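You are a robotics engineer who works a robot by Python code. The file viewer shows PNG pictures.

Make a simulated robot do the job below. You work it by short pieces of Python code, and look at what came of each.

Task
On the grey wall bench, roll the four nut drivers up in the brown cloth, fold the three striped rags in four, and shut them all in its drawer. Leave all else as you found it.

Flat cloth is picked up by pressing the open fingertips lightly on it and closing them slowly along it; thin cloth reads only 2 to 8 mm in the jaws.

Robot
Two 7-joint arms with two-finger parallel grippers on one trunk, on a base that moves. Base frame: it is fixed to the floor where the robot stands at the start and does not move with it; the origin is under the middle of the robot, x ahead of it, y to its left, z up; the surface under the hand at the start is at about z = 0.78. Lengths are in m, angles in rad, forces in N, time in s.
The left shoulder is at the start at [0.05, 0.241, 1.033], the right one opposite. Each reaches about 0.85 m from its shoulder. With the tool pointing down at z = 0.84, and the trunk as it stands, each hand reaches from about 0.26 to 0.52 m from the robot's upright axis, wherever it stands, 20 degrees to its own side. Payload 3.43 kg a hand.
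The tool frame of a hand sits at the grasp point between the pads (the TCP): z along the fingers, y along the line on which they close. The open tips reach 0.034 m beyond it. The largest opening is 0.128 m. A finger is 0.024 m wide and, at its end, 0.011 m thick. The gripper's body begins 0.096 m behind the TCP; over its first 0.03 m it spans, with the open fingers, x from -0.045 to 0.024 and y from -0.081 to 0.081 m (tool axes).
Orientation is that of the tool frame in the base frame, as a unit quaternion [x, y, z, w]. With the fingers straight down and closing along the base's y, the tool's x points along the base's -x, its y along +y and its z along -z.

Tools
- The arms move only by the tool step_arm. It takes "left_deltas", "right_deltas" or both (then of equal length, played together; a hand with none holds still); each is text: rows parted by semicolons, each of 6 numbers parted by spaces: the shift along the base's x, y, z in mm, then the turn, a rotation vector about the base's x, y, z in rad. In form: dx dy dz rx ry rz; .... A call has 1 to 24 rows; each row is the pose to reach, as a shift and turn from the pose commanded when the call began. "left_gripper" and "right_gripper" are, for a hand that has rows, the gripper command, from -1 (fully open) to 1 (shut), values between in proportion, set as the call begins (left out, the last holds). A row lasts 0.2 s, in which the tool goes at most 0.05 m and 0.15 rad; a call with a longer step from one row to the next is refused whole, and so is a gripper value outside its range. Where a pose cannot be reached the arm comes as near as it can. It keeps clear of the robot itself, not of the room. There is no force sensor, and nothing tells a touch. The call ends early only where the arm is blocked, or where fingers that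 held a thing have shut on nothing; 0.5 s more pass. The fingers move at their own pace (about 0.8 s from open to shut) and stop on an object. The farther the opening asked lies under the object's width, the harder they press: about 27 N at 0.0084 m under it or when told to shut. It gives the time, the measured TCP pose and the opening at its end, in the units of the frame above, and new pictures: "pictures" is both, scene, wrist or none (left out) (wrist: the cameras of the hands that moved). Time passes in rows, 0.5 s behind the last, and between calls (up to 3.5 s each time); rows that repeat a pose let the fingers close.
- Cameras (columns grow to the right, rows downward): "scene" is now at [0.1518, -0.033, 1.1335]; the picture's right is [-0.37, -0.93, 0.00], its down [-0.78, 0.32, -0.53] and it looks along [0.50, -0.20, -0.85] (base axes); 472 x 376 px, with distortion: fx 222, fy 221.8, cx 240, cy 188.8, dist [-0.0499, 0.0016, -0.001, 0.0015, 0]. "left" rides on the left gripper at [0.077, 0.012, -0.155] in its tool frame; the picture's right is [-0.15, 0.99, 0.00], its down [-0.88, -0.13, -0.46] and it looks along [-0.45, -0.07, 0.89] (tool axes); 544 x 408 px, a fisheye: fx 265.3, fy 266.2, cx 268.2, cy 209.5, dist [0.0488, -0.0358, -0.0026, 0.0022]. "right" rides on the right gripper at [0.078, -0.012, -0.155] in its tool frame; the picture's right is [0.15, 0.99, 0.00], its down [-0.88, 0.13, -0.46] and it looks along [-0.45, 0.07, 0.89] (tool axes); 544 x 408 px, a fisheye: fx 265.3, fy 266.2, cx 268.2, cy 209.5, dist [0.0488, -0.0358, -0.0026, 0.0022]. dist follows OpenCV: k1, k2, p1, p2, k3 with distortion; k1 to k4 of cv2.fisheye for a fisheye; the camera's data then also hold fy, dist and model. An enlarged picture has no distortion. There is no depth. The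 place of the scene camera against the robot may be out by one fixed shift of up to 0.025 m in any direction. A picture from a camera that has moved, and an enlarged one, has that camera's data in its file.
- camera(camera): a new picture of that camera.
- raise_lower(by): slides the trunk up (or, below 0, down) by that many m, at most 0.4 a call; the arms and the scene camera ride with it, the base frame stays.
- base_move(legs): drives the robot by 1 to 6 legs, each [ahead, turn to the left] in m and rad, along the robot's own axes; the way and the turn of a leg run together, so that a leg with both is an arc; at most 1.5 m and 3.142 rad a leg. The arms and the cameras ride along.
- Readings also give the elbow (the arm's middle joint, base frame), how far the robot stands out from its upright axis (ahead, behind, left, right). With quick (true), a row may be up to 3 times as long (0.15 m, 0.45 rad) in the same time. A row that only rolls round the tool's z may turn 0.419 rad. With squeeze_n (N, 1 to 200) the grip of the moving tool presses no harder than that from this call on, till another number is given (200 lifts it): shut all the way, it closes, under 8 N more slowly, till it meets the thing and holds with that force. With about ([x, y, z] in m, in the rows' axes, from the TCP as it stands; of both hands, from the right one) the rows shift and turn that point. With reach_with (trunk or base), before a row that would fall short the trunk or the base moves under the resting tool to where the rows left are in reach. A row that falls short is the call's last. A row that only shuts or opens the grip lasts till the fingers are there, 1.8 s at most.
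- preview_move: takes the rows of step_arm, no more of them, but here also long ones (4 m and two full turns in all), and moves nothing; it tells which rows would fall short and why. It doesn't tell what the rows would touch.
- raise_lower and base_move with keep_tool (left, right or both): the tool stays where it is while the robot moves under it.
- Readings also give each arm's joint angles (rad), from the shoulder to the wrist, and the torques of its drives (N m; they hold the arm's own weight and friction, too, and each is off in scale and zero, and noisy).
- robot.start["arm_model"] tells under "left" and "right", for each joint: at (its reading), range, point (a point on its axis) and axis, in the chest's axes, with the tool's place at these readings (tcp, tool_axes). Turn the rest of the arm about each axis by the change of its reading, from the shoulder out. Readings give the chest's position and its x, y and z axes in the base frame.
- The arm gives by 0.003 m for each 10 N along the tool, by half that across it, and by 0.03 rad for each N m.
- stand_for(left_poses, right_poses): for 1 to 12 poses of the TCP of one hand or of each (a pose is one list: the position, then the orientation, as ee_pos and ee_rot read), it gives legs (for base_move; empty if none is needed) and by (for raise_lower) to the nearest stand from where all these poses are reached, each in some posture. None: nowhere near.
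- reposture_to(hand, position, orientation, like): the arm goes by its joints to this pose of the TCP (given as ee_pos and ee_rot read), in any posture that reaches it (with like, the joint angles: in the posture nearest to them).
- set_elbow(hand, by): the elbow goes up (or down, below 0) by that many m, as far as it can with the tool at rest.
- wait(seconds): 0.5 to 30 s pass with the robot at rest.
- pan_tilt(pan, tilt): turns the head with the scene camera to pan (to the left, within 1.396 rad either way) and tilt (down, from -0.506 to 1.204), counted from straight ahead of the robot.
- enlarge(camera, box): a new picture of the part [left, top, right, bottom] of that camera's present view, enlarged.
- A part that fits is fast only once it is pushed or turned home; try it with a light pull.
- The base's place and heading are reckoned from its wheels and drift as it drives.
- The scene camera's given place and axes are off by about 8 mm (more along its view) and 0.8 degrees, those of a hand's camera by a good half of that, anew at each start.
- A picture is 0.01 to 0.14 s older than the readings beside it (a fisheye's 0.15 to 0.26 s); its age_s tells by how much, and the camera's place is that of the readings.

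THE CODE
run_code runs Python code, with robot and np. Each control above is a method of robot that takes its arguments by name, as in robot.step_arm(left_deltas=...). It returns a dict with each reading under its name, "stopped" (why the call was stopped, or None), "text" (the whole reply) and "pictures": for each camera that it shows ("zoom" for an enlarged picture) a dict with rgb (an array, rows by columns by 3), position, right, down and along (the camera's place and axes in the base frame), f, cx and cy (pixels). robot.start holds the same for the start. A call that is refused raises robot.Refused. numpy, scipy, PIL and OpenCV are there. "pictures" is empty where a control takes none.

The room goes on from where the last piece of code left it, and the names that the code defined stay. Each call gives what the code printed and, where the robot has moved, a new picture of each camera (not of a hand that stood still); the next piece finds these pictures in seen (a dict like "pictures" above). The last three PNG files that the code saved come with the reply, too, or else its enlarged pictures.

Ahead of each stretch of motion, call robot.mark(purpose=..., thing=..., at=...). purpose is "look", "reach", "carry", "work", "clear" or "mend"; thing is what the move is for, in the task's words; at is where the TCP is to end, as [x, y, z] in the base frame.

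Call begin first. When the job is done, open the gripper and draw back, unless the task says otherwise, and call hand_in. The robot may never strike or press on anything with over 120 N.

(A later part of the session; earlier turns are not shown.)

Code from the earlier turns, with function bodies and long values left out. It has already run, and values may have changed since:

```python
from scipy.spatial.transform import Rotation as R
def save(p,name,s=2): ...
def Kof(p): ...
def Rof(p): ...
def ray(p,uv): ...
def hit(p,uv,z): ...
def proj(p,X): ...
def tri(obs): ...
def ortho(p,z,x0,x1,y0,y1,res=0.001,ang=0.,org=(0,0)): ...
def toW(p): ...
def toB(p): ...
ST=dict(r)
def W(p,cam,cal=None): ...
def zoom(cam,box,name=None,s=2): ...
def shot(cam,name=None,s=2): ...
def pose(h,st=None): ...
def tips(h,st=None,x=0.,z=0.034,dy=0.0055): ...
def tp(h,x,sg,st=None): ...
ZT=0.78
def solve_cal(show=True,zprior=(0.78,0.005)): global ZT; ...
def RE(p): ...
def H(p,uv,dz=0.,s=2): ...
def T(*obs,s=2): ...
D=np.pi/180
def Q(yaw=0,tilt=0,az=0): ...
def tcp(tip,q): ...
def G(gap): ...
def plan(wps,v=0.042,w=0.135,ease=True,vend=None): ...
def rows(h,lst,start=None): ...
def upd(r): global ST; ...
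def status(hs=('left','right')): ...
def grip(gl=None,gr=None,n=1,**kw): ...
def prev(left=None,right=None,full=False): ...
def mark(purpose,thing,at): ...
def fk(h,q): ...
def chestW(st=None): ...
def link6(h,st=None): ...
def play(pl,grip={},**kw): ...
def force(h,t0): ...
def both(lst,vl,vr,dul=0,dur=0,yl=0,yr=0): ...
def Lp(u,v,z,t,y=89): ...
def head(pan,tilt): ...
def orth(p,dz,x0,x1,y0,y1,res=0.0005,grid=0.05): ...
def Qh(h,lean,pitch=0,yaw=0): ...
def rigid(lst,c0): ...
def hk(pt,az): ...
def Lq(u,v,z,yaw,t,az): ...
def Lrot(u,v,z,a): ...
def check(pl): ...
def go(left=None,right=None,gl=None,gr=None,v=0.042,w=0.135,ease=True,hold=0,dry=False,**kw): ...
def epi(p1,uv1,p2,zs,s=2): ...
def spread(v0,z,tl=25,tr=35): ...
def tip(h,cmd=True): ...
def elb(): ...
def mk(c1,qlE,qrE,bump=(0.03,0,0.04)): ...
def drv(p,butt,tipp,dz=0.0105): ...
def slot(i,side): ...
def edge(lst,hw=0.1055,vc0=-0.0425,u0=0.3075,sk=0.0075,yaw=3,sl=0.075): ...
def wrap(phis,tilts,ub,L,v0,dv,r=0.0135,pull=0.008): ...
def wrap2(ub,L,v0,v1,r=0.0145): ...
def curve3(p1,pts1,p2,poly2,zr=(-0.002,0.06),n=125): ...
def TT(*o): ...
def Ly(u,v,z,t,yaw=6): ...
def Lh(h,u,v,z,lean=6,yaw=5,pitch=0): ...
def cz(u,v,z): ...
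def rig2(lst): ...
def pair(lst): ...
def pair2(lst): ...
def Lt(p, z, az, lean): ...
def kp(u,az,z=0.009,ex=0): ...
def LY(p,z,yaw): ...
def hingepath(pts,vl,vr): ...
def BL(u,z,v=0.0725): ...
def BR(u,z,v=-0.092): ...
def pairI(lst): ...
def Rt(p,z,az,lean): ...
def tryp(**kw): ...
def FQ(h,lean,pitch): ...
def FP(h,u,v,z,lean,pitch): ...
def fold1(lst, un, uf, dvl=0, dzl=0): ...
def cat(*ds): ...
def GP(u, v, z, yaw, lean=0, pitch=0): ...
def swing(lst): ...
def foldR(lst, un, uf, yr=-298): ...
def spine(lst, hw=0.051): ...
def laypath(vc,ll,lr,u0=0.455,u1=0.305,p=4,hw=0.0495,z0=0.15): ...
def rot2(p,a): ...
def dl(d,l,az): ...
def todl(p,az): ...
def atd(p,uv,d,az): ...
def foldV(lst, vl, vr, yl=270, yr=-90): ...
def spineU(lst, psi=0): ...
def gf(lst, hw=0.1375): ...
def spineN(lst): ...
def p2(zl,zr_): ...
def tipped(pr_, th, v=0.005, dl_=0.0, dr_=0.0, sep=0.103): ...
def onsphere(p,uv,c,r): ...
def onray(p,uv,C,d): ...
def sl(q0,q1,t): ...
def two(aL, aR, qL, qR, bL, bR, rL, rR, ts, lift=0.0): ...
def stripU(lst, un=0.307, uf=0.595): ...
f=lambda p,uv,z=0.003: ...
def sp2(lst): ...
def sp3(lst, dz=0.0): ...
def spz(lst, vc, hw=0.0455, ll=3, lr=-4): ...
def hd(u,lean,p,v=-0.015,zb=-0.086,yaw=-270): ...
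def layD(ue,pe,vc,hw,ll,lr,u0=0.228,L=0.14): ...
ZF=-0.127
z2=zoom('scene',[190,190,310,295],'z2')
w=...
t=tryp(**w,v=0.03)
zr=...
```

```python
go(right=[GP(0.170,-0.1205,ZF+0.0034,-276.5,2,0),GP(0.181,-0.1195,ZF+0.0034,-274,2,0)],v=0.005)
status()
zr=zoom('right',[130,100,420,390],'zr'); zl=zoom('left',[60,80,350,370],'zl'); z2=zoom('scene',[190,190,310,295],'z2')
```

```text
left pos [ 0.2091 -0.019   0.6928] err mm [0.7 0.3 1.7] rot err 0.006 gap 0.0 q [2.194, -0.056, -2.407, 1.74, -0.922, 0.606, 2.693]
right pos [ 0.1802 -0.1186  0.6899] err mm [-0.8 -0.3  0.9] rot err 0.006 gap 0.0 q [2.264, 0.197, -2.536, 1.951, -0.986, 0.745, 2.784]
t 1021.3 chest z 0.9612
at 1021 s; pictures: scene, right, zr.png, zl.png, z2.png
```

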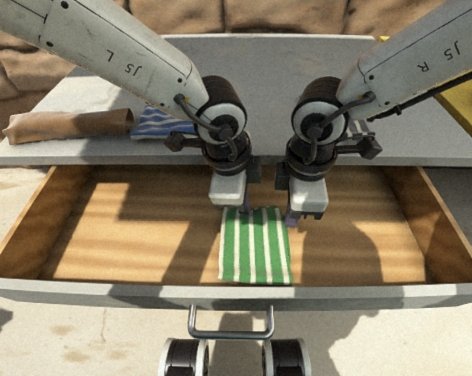

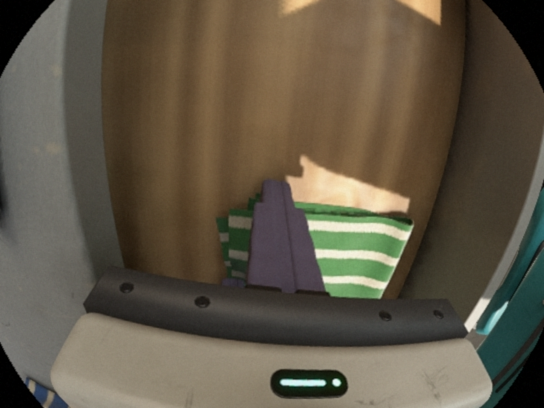

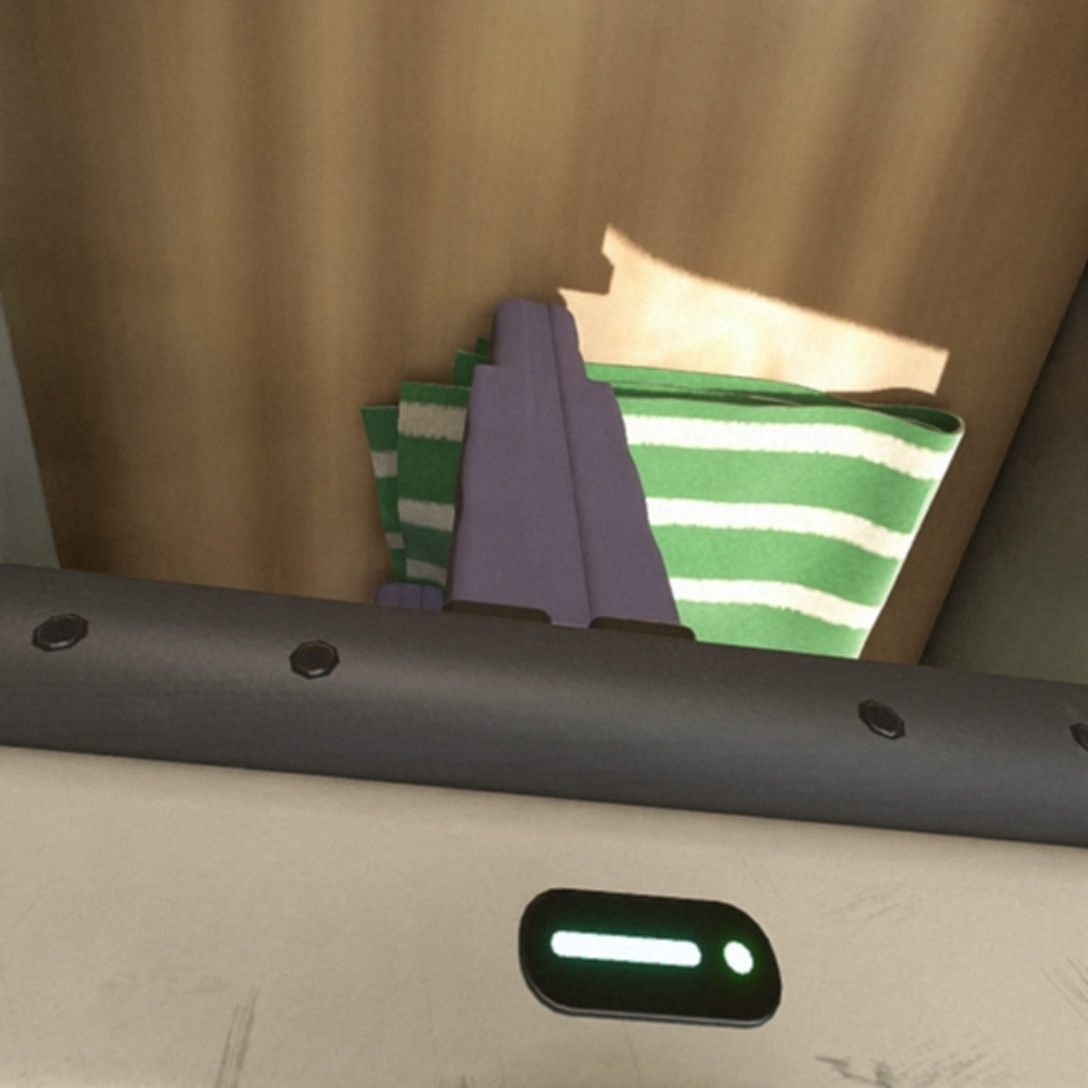

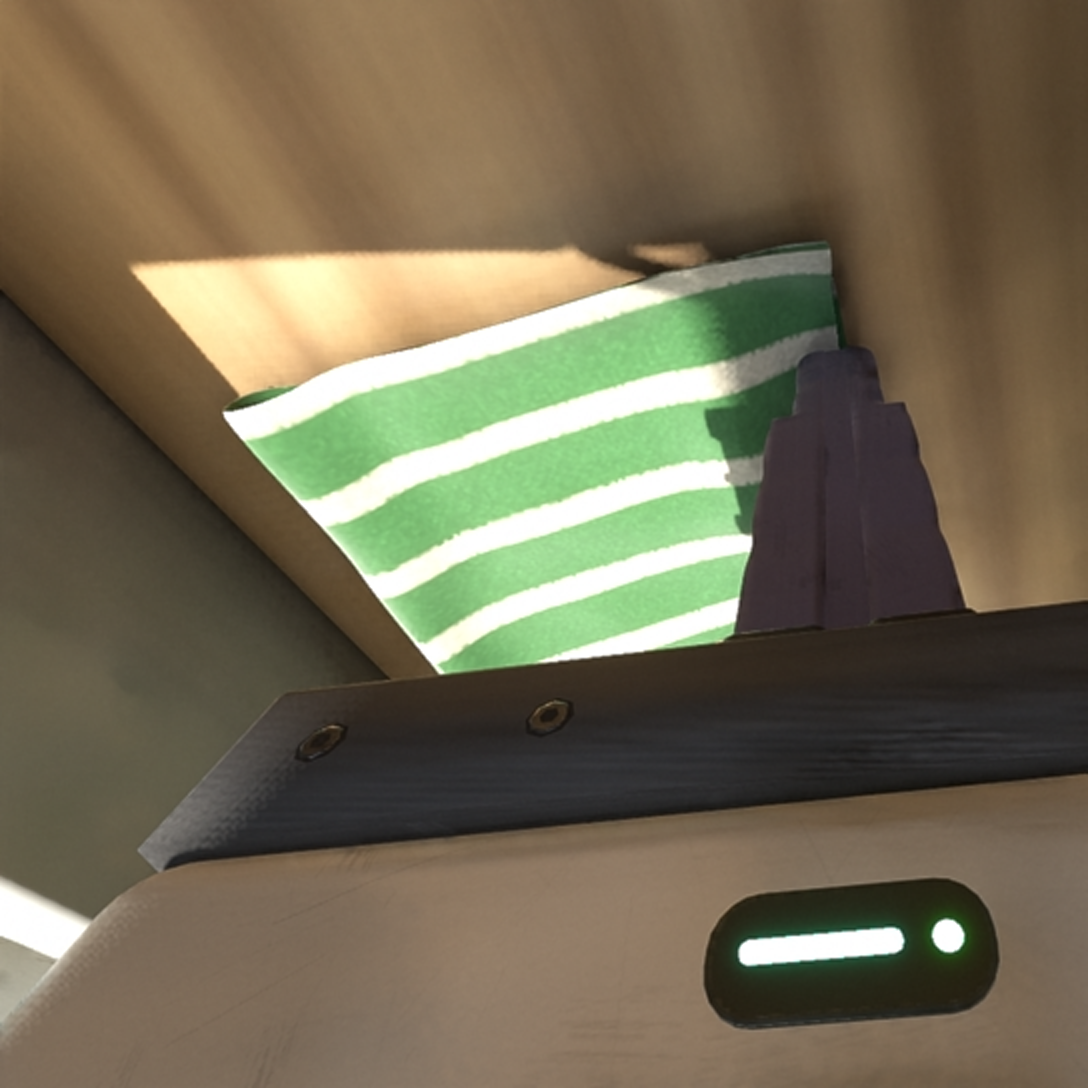

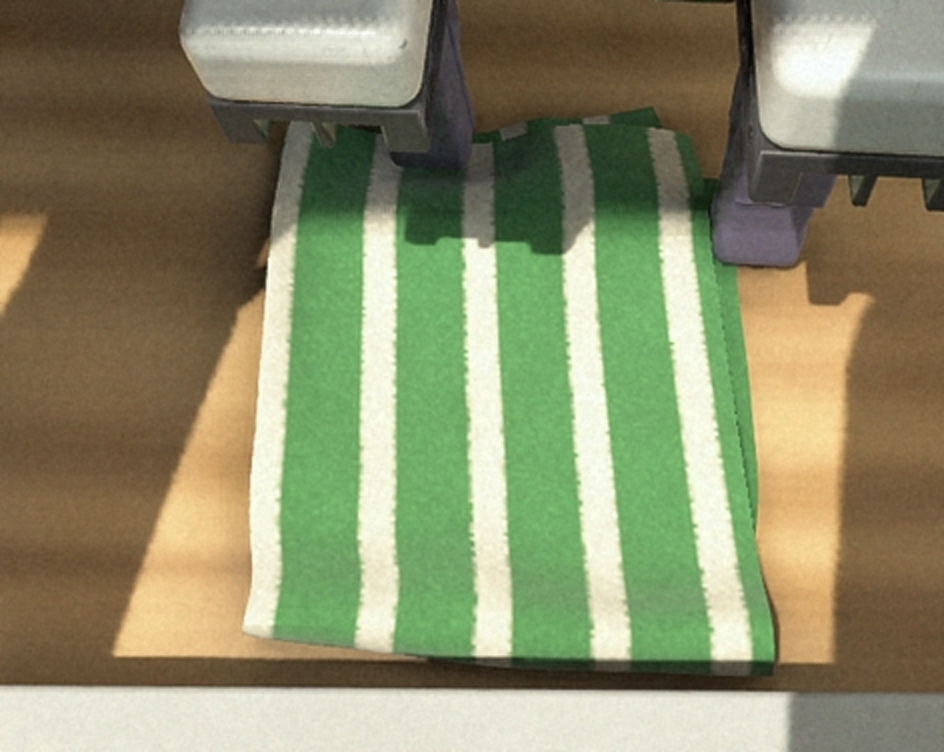

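```python
up=dict(left=[GP(0.209,-0.022,ZF+0.04,264,8,6),GP(0.20,-0.04,0.02,268,10,4),GP(0.25,-0.12,0.07,270,14,4),GP(0.305,-0.168,0.06,270,16,4.5)],
        right=[GP(0.181,-0.122,ZF+0.04,-273,1,0),GP(0.19,-0.16,0.02,-270,2,2),GP(0.25,-0.23,0.07,-270,6,4),GP(0.305,-0.27,0.06,-270,9,4.5)])
print(tryp(**up))
mark('clear','green striped rag',up['left'][1][0])
go(left=up['left'][:1],right=up['right'][:1],v=0.025)
zr=zoom('right',[130,100,420,390],'zr'); z2=zoom('scene',[190,190,310,295],'z2')
for a in [(16,9,4.5),(12,5,4.5),(8,2,4.5),(4,-2,4.5),(12,5,8)]:
    print(a,tryp(left=up['left'][1:3]+[GP(0.318,-0.168,0.005,270,a[0],a[2]),GP(0.33,-0.168,0.16,270,a[0],a[2])],right=up['right'][1:3]+[GP(0.318,-0.27,0.005,-270,a[1],a[2]),GP(0.33,-0.27,0.16,-270,a[1],a[2])])[:200])
```

```text
OK
(16, 9, 4.5) left hand would fall short: row 10, 11, 12, 13 (row 10: the arm would meet the robot's body; short by 0.028 m and 0.0 rad; the last pose is in reach with the trunk moved by 0.15 m; with reach_with the
(12, 5, 4.5) left hand would fall short: row 9, 10, 11, 12, 13 (row 9: the arm would meet the robot's body; short by 0.012 m and 0.0 rad; no clear posture reaches the last pose from here; it does with the base 0.3
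(8, 2, 4.5) left hand would fall short: row 9, 10, 11, 12, 13 (row 9: the arm would meet the robot's body; short by 0.025 m and 0.035 rad; no clear posture reaches the last pose from here; it does with the base 0
(4, -2, 4.5) left hand would fall short: row 8, 9, 10, 11, 12, 13 (row 8: the arm would meet the robot's body; short by 0.021 m and 0.017 rad; no clear posture reaches the last pose from here; it does with the bas
(12, 5, 8) left hand would fall short: row 9, 10, 11, 12, 13 (row 9: the arm would meet the robot's body; short by 0.012 m and 0.017 rad; the last pose is in reach with the trunk moved by 0.2 m; with reach_with
at 1022 s; pictures: scene, right, left, zr.png, z2.png
```

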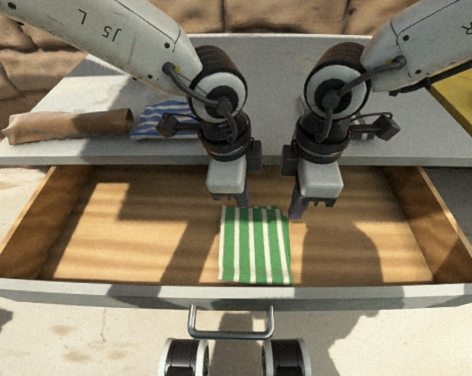

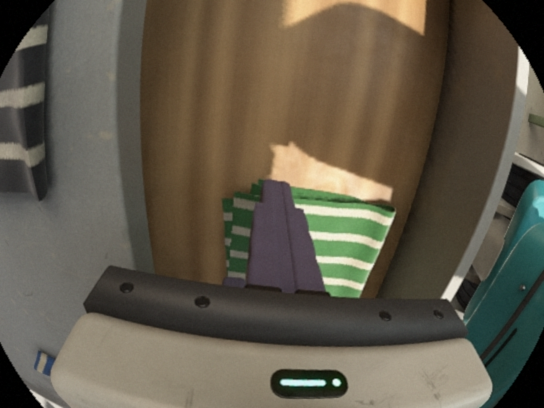

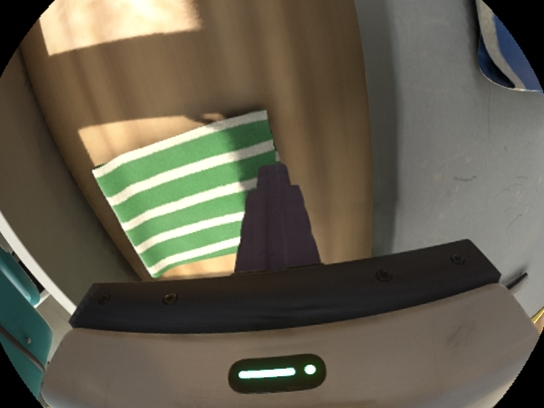

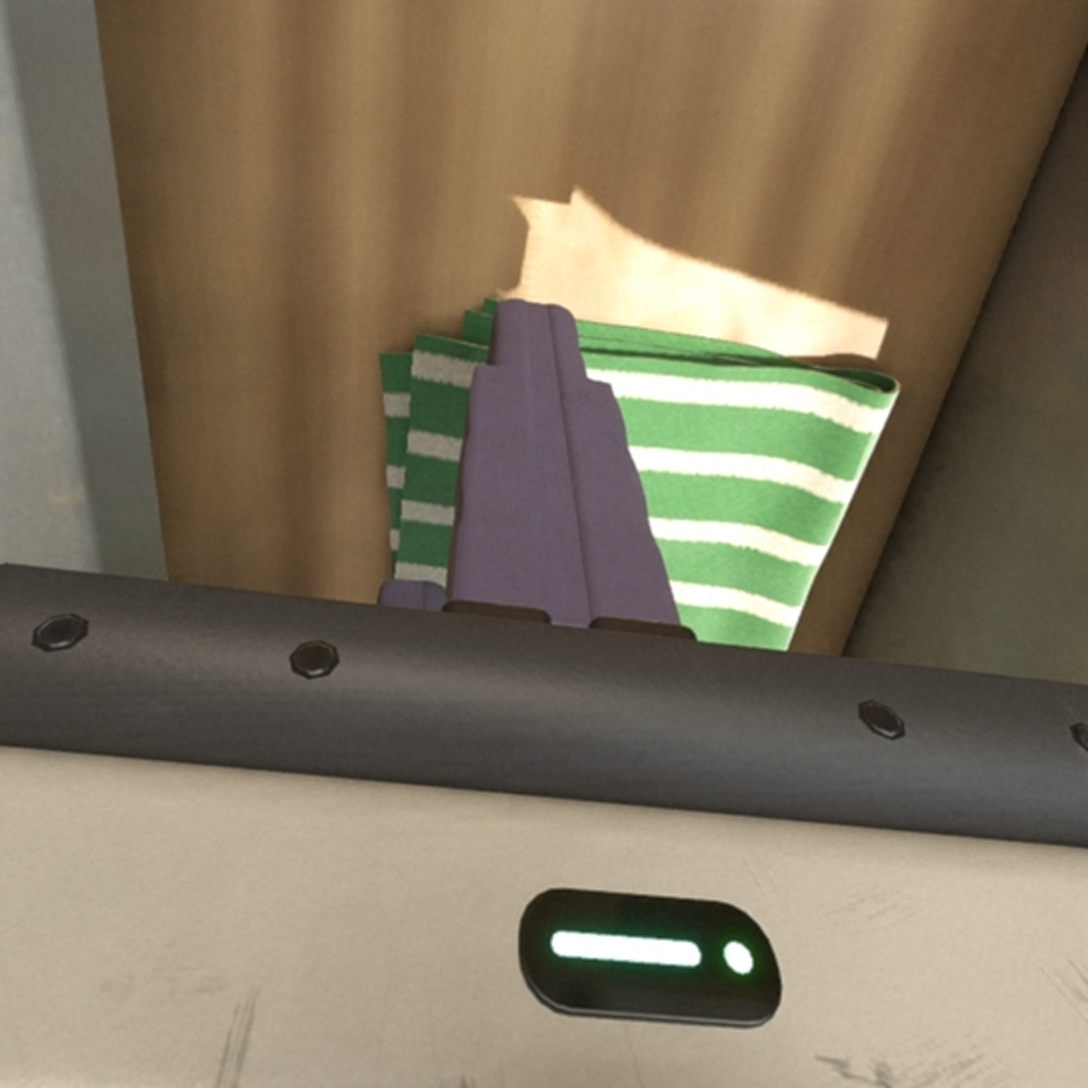

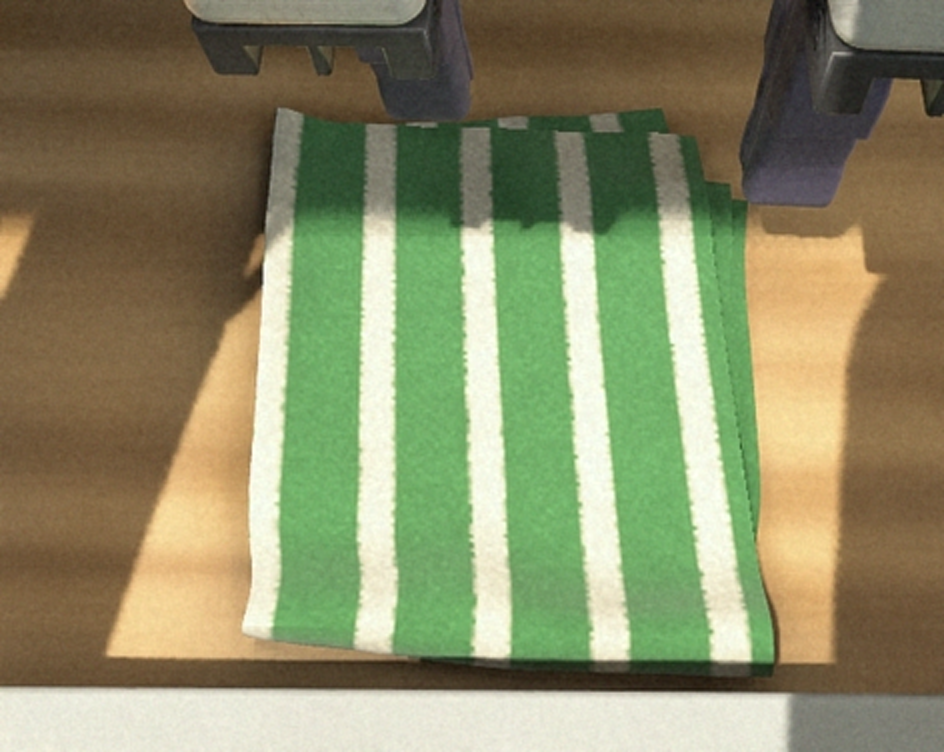

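```python
for n,uv,z in [('L2',(379,353),0.003),('L1',(417,335),0.004),('L3',(466,310),0.003),('L4',(486,298),0.001),('spine hem',(898,382),0.012)]: print(n,f(zr,uv,ZF+z))
print('A',f(z2,(277,108),ZF+0.013),'centre',f(z2,(243,632),ZF+0.012))
def emu(d,deg,dz=0,du=0):
    ax=toW([*ST['robot x, y, heading'][:2],0]);Rz=R.from_euler('z',-deg*D)
    return {h:[(Rz.apply(p-ax-[du,0,0])+ax-[0,0,dz],Rz*q) for p,q in L] for h,L in d.items()}
for deg in (-12,-17,-22):
  for ll in (3,7):
    pick=spz([(0.25,0.06,0.06,3),(0.318,0.005,0.005,4.5),(0.335,0.16,0.16,4)],-0.218,hw=0.05,ll=ll,lr=ll-5)
    lay=layD(0.09,3,-0.20,0.05,ll,ll-5)
    pre=dict(left=[GP(0.2,-0.02,0.03,268,5,3)],right=[GP(0.2,-0.13,0.03,-270,0,3)])
    print(deg,ll,tryp(**cat(pre,emu(cat(pick,lay),deg)),v=0.045)[:150])
```

```text
L2 [ 0.2274 -0.0979]
L1 [ 0.2149 -0.1059]
L3 [ 0.1995 -0.1158]
L4 [ 0.1933 -0.1197]
spine hem [ 0.056 -0.107]
A [0.2208 0.0257] centre [0.0641 0.0267]
-12 3 left hand would fall short: row 10, 11, 19, 20 (row 10: the arm would meet the robot's body; short by 0.011 m and 0.0 rad; another posture of the arm 
-12 7 left hand would fall short: row 11, 19, 20 (row 11: the arm would meet the robot's body; short by 0.029 m and 0.0 rad; another posture of the arm reac
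-17 3 left hand would fall short: row 20, 21 (row 20: the arm would meet the robot's body; short by 0.026 m and 0.017 rad; another posture of the arm reache
-17 7 left hand would fall short: row 20, 21 (row 20: the arm would meet the robot's body; short by 0.012 m and 0.0 rad; another posture of the arm reaches 
-22 3 left hand would fall short: row 20, 21 (row 20: the arm would meet the robot's body; short by 0.011 m and 0.0 rad; another posture of the arm reaches 
-22 7 left hand would fall short: row 21 (row 21: the arm would meet the robot's body; short by 0.022 m and 0.0 rad; another posture of the arm reaches the
at 1022 s; pictures: scene
```

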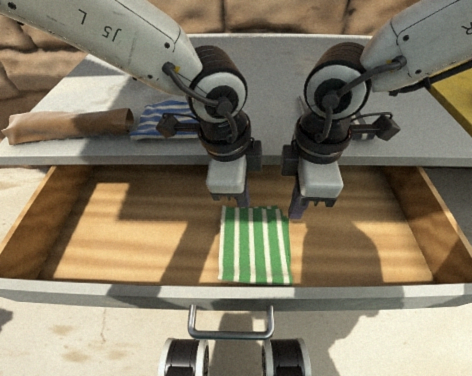

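```python
status()
```

```text
left pos [ 0.2061 -0.0176  0.7249] err mm [ 0.7 -0.3 -0.2] rot err 0.004 gap 0.0 q [2.26, -0.017, -2.363, 1.761, -0.873, 0.674, 2.691]
right pos [ 0.1797 -0.1216  0.7259] err mm [-1.3 -0.2  0.3] rot err 0.010 gap 0.0 q [2.34, 0.267, -2.496, 1.974, -0.937, 0.822, 2.719]
t 1022.2 chest z 0.9612
at 1022 s; pictures: none, as the robot has not moved
```

```python
ps=shot('scene','s.png',2); pl_=shot('left','l.png',2); pr_=shot('right','r.png',2)
print(ST['robot x, y, heading'])
```

```text
[0.0342, 0.2913, -0.396]
at 1022 s; pictures: s.png.png, l.png.png, r.png.png
```

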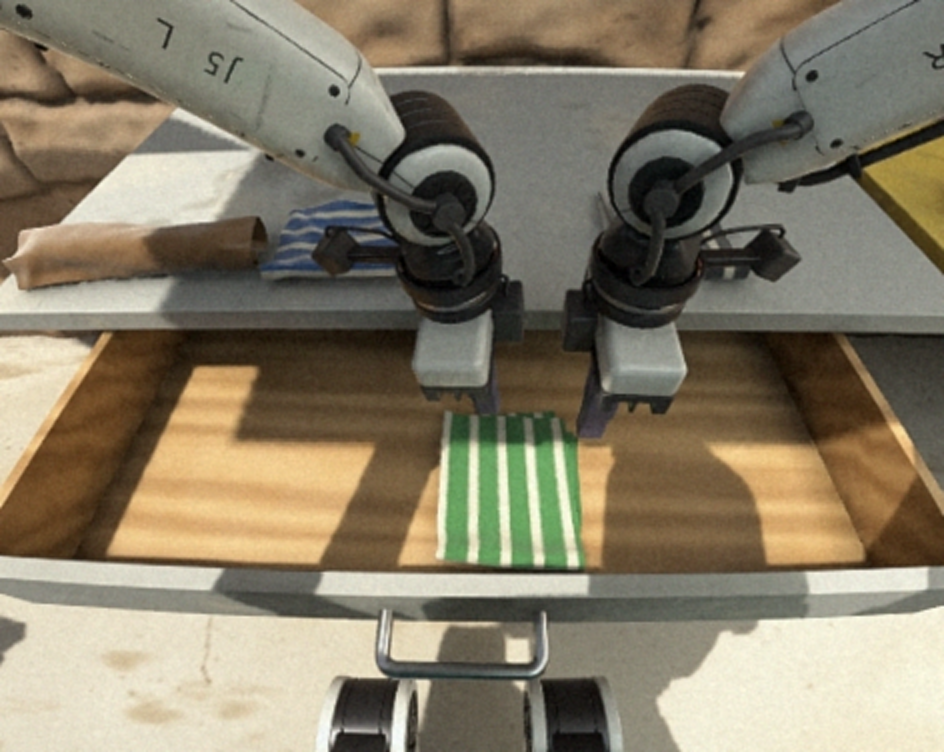

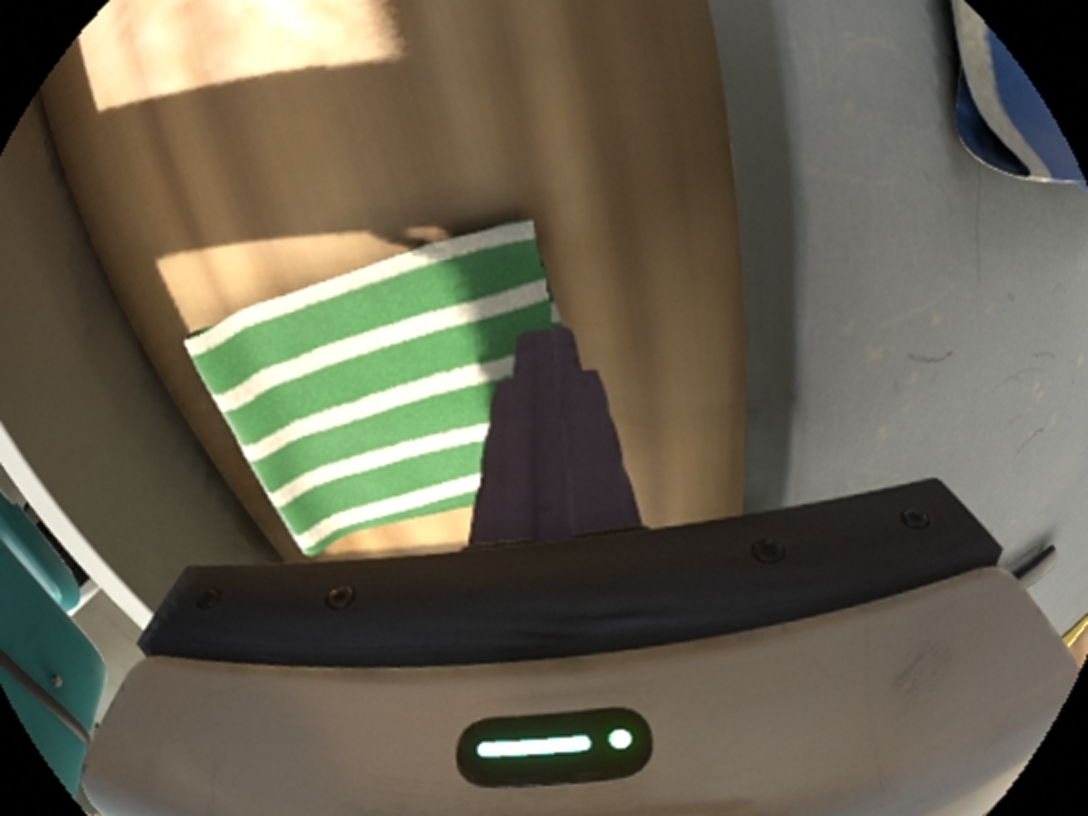

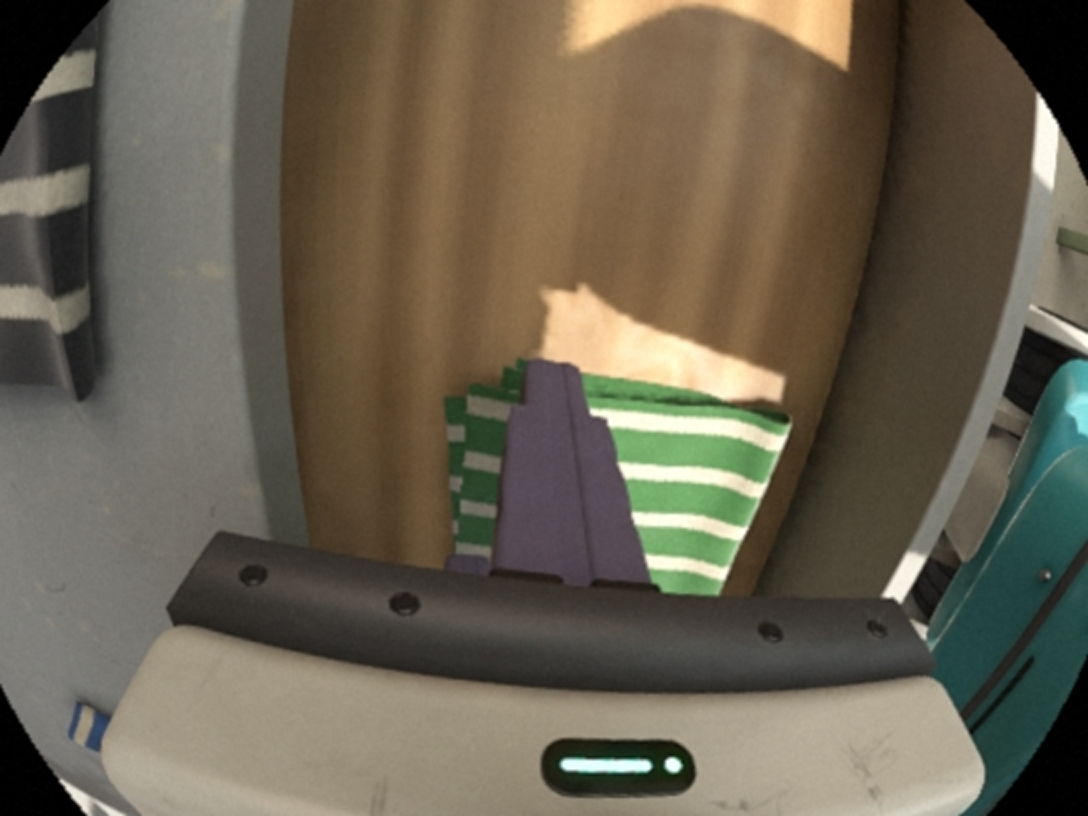

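```python
def blk(vc0,vc1,ll,lr,ue,pe,hw=0.045,us=0.314):
    P=[(0.20,0.03,4,0.7),(0.28,0.06,4.5,0.0),(us,0.035,4.5,0),(us,0.004,4.5,0),(us+0.003,0.03,4.5,0),(us+0.0,0.08,6,0.05),(us-0.02,0.13,6,0.3),(0.26,0.16,4,0.7),(0.228,0.15,0,1),(0.222,0.06,0,1)]
    L=[];Rr=[]
    for u,z,p,k in P:
        vc=vc0+(vc1-vc0)*k
        L.append(GP(u,vc+hw,z,270,ll,p));Rr.append(GP(u,vc-hw,z,-270,lr,p))
    return cat(dict(left=L,right=Rr),layD(ue,pe,vc1,hw,ll,lr))
for vc1,ll,lr,ue,pe in [(-0.2,16,4,0.09,3),(-0.2,22,6,0.09,0),(-0.2,22,6,0.10,-6),(-0.2,28,10,0.10,-6),(-0.145,16,4,0.088,3),(-0.145,16,4,0.095,-4)]:
    print(vc1,ll,lr,ue,pe,tryp(**blk(-0.217,vc1,ll,lr,ue,pe)))
```

```text
-0.2 16 4 0.09 3 left hand would fall short: row 11, 21, 22 (row 11: the arm would meet the robot's body; short by 0.021 m and 0.0 rad; another posture of the arm reaches the last pose; with reach_with the robot looks for a place from which the ro
-0.2 22 6 0.09 0 OK
-0.2 22 6 0.1 -6 OK
-0.2 28 10 0.1 -6 OK
-0.145 16 4 0.088 3 left hand would fall short: row 23 (row 23: the arm would meet the robot's body; short by 0.015 m and 0.0 rad; another posture of the arm reaches the last pose; with reach_with the robot looks for a place from which the rows are i
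-0.145 16 4 0.095 -4 OK
at 1022 s; pictures: scene
```

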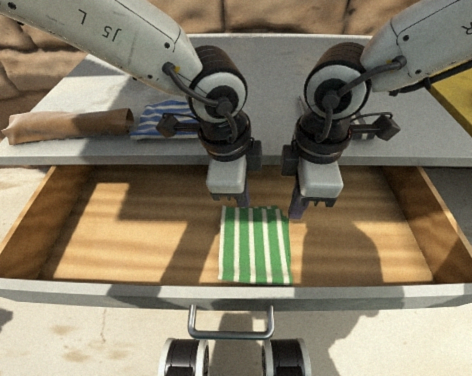

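```python
vc=-0.217;hw=0.045
d=dict(left=[GP(0.195,-0.05,-0.02,268,12,5),GP(0.22,-0.10,0.045,270,16,4.5),GP(0.314,vc+hw,0.04,270,17,4.5)],
       right=[GP(0.185,-0.16,-0.02,-271,2,3),GP(0.22,-0.21,0.045,-270,2,4.5),GP(0.314,vc-hw,0.04,-270,2,4.5)])
print(tryp(**d))
mark('reach','black striped rag',[0.314,vc,ZT+0.04])
go(**d,gl=0.039,gr=0.039)
status()
ps=shot('scene','s',2); pl_=shot('left','l',2); pr_=shot('right','r',2)
```

```text
OK
left pos [ 0.3119 -0.1626  0.8514] err mm [ 0.6 -0.5  0.4] rot err 0.004 gap 0.0389 q [1.955, -0.291, -1.922, 0.709, -0.869, 1.292, 2.494]
right pos [ 0.3104 -0.2612  0.852 ] err mm [-0.9 -0.4 -0.5] rot err 0.012 gap 0.0389 q [2.211, 0.665, -2.162, 1.473, -1.14, 1.435, 2.229]
t 1024.7 chest z 0.9626
at 1025 s; pictures: scene, right, left, s.png, l.png, r.png
```

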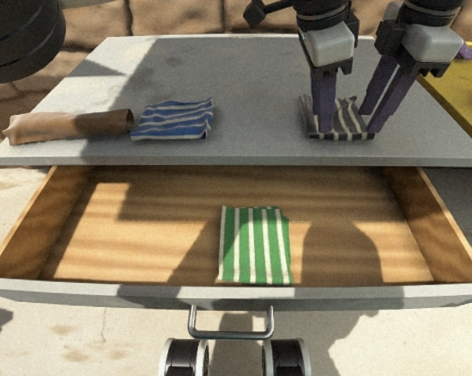

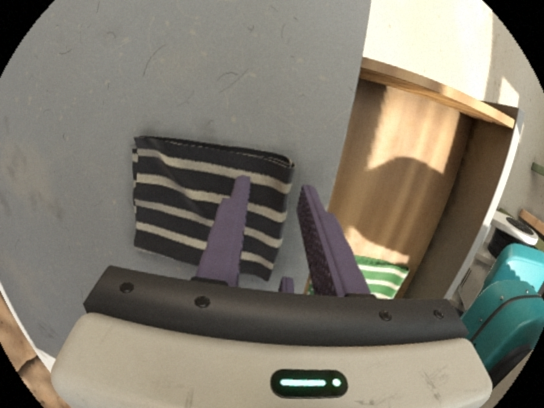

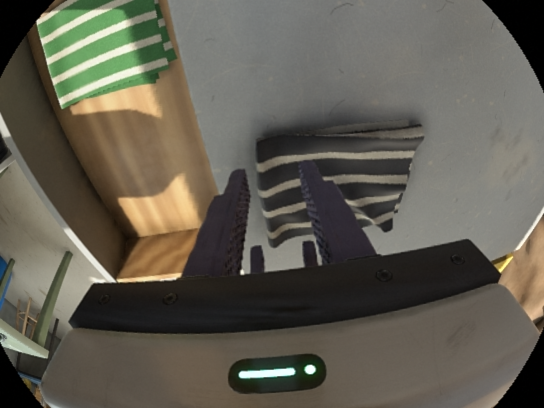

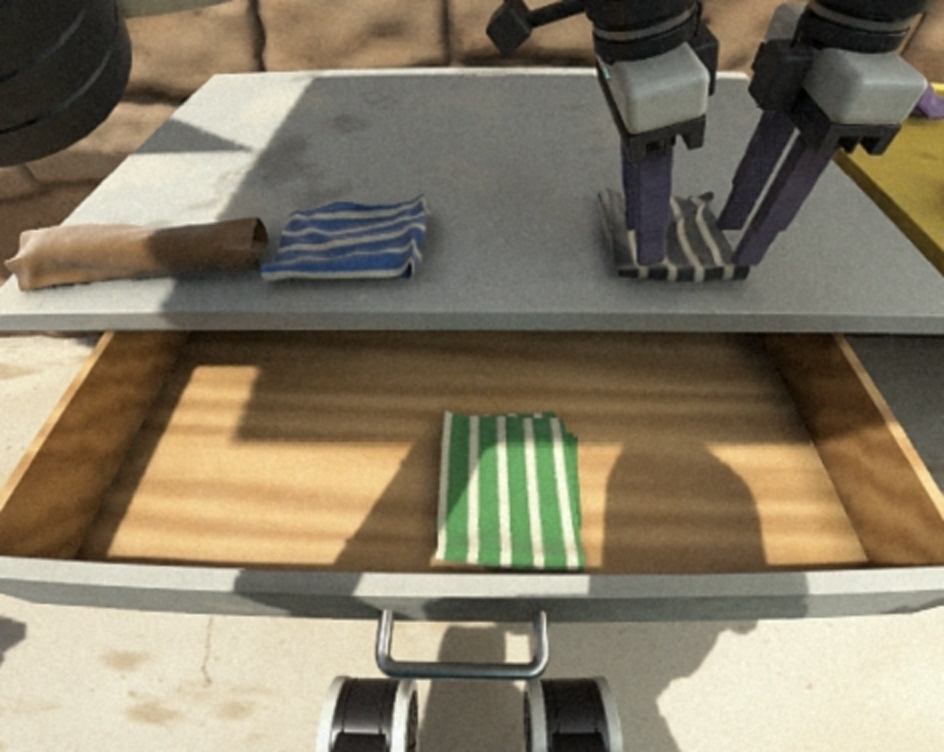

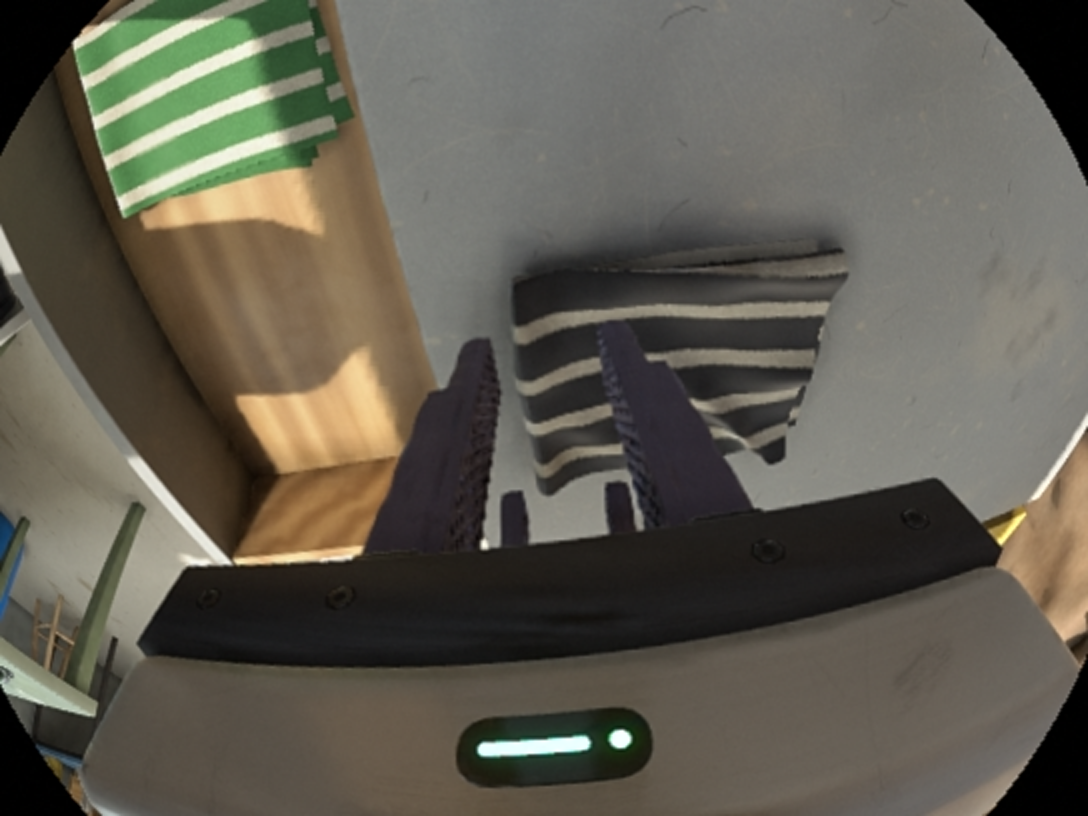

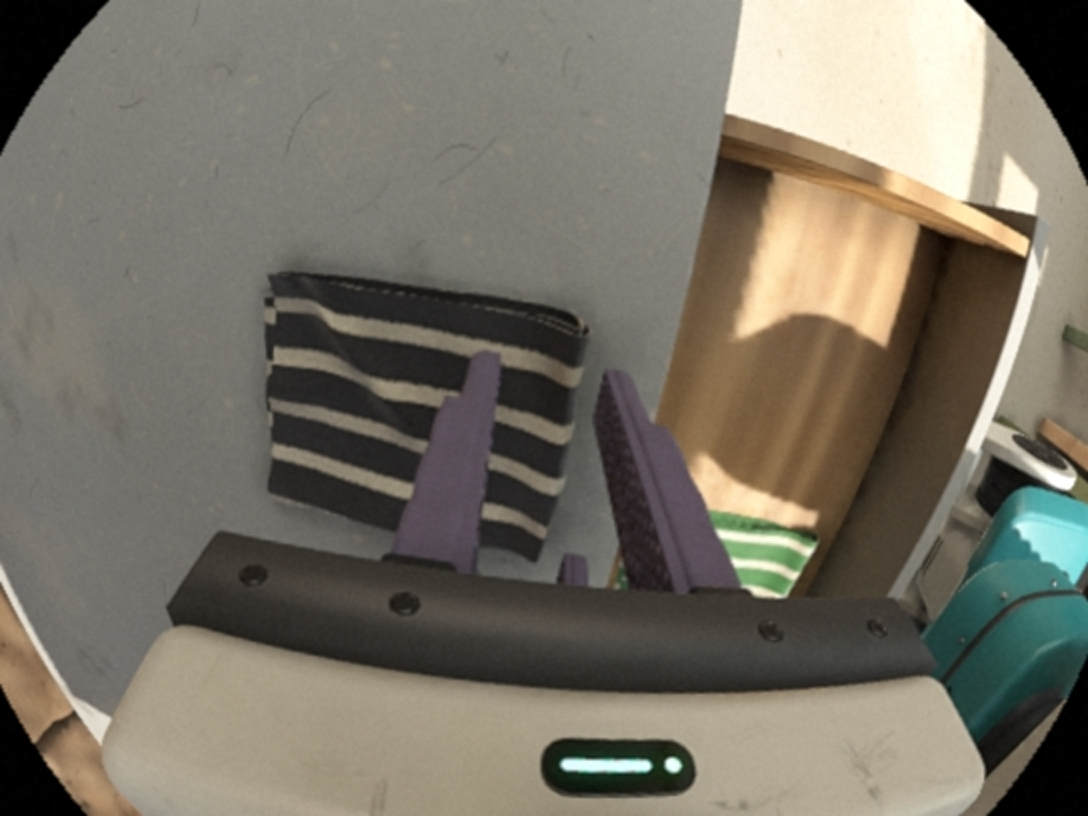

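```python
print('left end',TT((pl_,(514,283)),(pr_,(539,560))))
print('right end',TT((pl_,(545,494)),(pr_,(587,330))))
for z in (0.005,0.012):
    print(z,[f(pl_,uv,z) for uv in [(514,283),(516,340),(520,390),(530,435),(538,480),(845,252),(782,460)]])
    print(z,[f(pr_,uv,z) for uv in [(539,560),(558,490),(572,430),(581,380),(587,330),(270,490),(270,275)]])
# green
print('green',[f(pl_,uv,ZF+0.004) for uv in [(75,42),(124,216),(315,160),(353,118)]])
print('green scene',[f(ps,uv,ZF+0.004) for uv in [(445,412),(555,413),(578,440),(584,568),(437,560)]])
print('blue scene',[f(ps,uv,0.006) for uv in [(262,268),(412,278),(428,200),(293,210)]])
```

```text
left end (array([ 0.3045, -0.154 ,  0.0117]), array([0.8, 0.8]))
right end (array([ 0.3025, -0.2825,  0.0168]), array([0.4, 0.4]))
0.005 [array([ 0.3053, -0.1577]), array([ 0.302 , -0.1862]), array([ 0.2996, -0.2153]), array([ 0.3004, -0.2467]), array([ 0.3002, -0.2837]), array([ 0.4621, -0.1622]), array([ 0.4564, -0.3085])]
0.005 [array([ 0.3033, -0.1485]), array([ 0.3006, -0.1957]), array([ 0.2995, -0.2301]), array([ 0.2998, -0.2558]), array([ 0.3012, -0.2795]), array([ 0.4626, -0.1615]), array([ 0.4545, -0.2855])]
0.012 [array([ 0.3052, -0.1538]), array([ 0.3021, -0.1813]), array([ 0.2998, -0.2094]), array([ 0.3006, -0.2396]), array([ 0.3004, -0.2753]), array([ 0.4564, -0.1581]), array([ 0.4509, -0.2991])]
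0.012 [array([ 0.3037, -0.1543]), array([ 0.3011, -0.2   ]), array([ 0.3   , -0.2334]), array([ 0.3003, -0.2583]), array([ 0.3017, -0.2813]), array([ 0.4582, -0.1669]), array([ 0.4503, -0.2871])]
green [array([0.0626, 0.0244]), array([ 0.0532, -0.1076]), array([ 0.2001, -0.1169]), array([ 0.2296, -0.0979])]
green scene [array([0.2264, 0.027 ]), array([ 0.2246, -0.0965]), array([ 0.1898, -0.1178]), array([ 0.0575, -0.1062]), array([0.0648, 0.0267])]
blue scene [array([0.3207, 0.2147]), array([0.3019, 0.0552]), array([0.4475, 0.0502]), array([0.43  , 0.2113])]
at 1025 s; pictures: none, as the robot has not moved
```

```python
vL,vR=-0.173,-0.263
for ll in (13,15,17):
    print(ll,tryp(left=[GP(0.315,vL,0.0068,270,ll,4.5)],right=[GP(0.3145,vR,0.0041,-270,0,4.5)]))
```

```text
13 left hand would fall short: row 1 (row 1: the arm would meet the robot's body; short by 0.011 m and 0.017 rad; the last pose is in reach with the trunk moved by 0.05 m; with reach_with the robot looks for a place from which the ro
15 OK
17 OK
at 1025 s; pictures: scene
```

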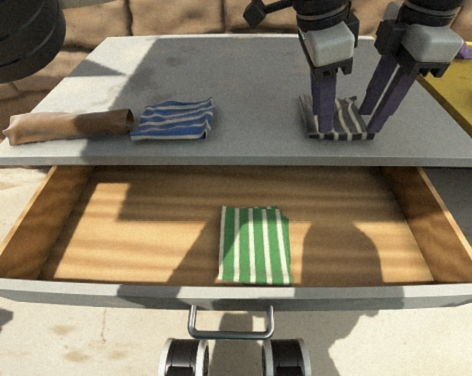

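```python
mark('reach','black striped rag',[0.315,-0.218,ZT+0.005])
go(left=[GP(0.315,vL,0.018,270,16.5,4.5),GP(0.315,vL,0.0066,270,16,4.5)],right=[GP(0.315,vR,0.016,-270,0,4.5),GP(0.315,vR,0.0043,-270,0,4.5)],v=[0.03,0.012])
status(); print(tip('left')-[0,0,ZT],tip('right')-[0,0,ZT])
pl_=zoom('left',[170,100,400,270],'l'); pr_=zoom('right',[160,110,390,280],'r')
```

```text
left pos [ 0.3132 -0.1639  0.8185] err mm [ 0.9 -0.3  0.7] rot err 0.006 gap 0.0389 q [1.909, -0.291, -1.951, 0.742, -0.895, 1.23, 2.508]
right pos [ 0.3114 -0.2636  0.8171] err mm [-0.9 -0.6  0.3] rot err 0.011 gap 0.0389 q [2.154, 0.703, -2.173, 1.508, -1.166, 1.354, 2.232]
t 1025.7 chest z 0.9626
[ 0.315  -0.173   0.0066] [ 0.315  -0.263   0.0043]
at 1026 s; pictures: scene, right, left, l.png, r.png
```

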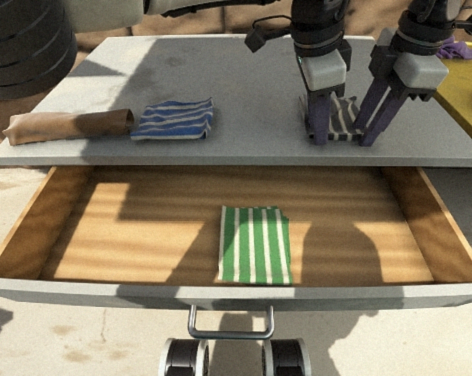

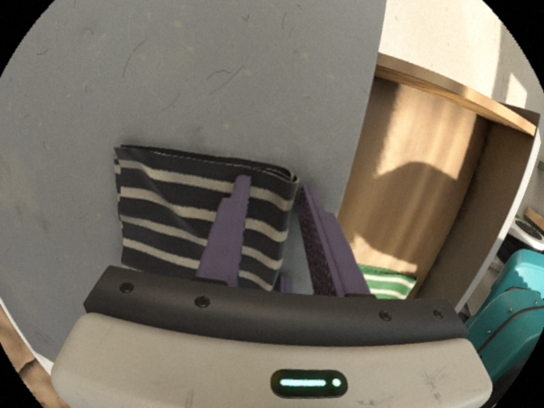

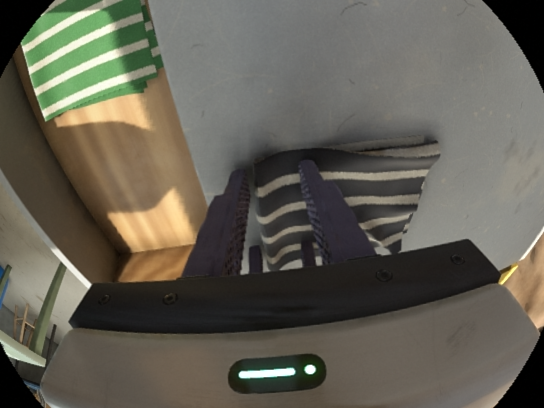

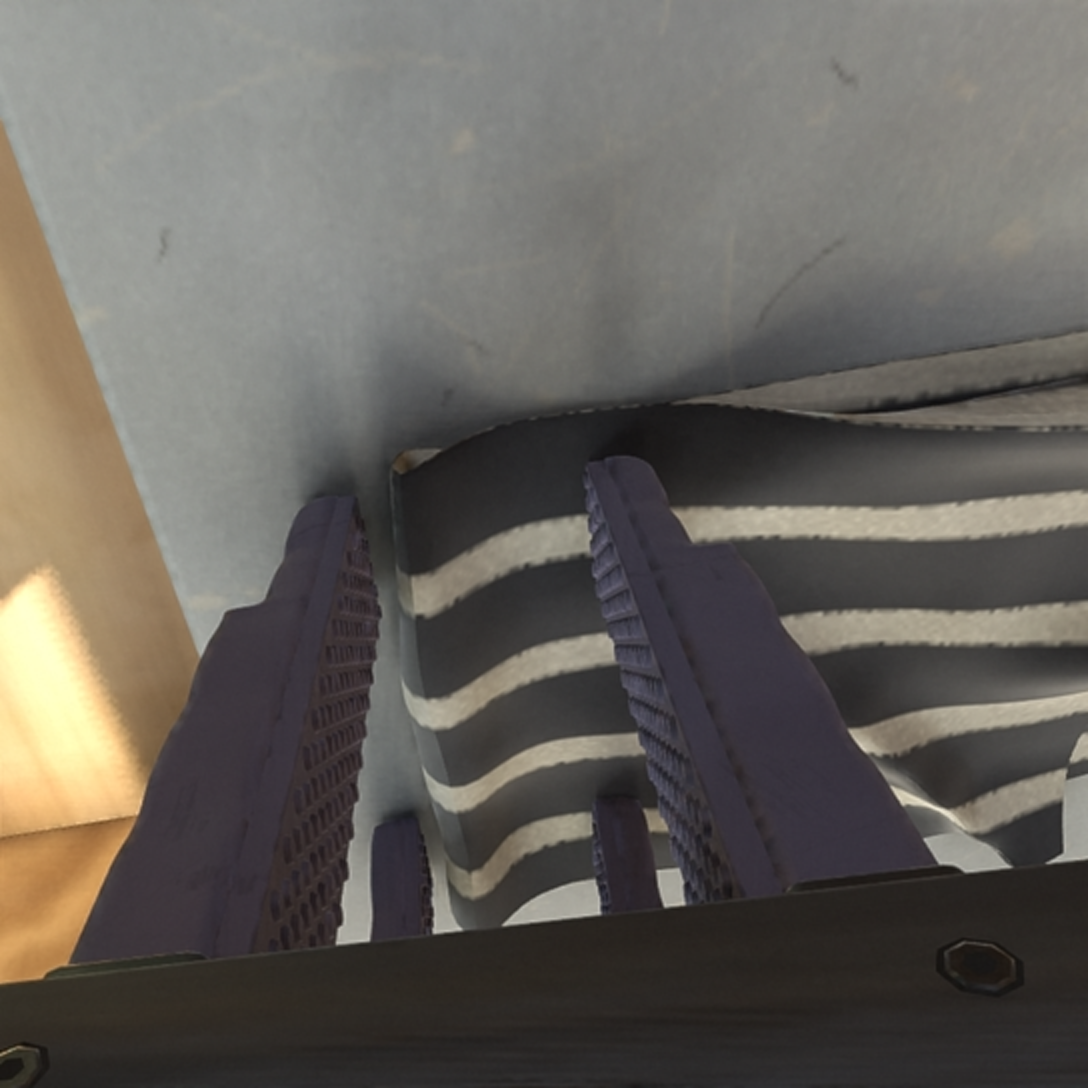

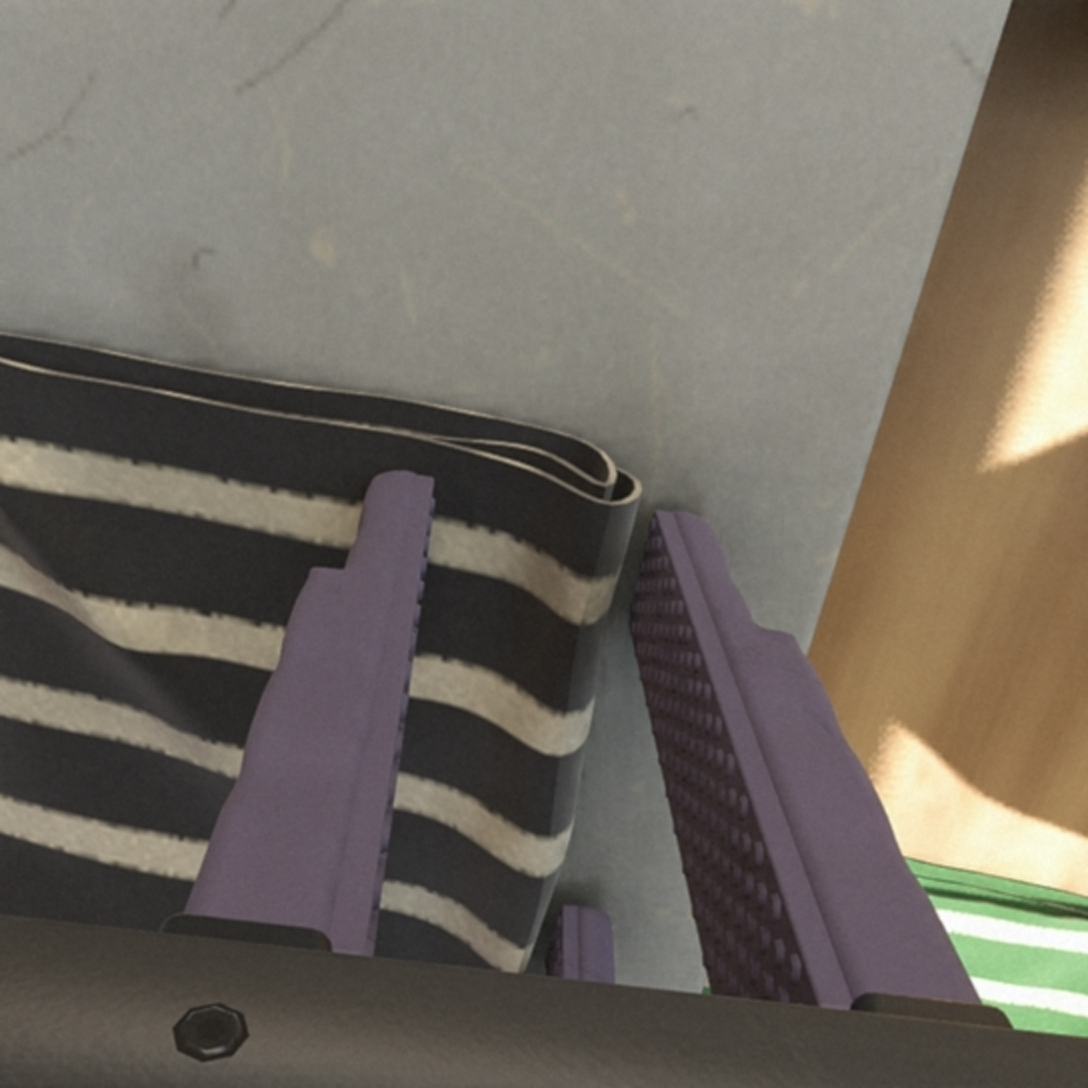

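```python
mark('work','black striped rag',[0.315,-0.218,ZT+0.005])
grip(gl=0,gr=0,squeeze_n=12,n=8)
status()
pl_=zoom('left',[170,100,400,270],'l'); pr_=zoom('right',[160,110,390,280],'r')
```

```text
left pos [ 0.3132 -0.1632  0.8193] err mm [0.8 0.4 1.5] rot err 0.005 gap 0.0094 q [1.909, -0.29, -1.95, 0.742, -0.895, 1.234, 2.506]
right pos [ 0.3108 -0.2631  0.8182] err mm [-1.5 -0.1  1.4] rot err 0.005 gap 0.0072 q [2.154, 0.703, -2.169, 1.506, -1.164, 1.36, 2.222]
t 1029.4 chest z 0.9625
at 1029 s; pictures: scene, right, left, l.png, r.png
```

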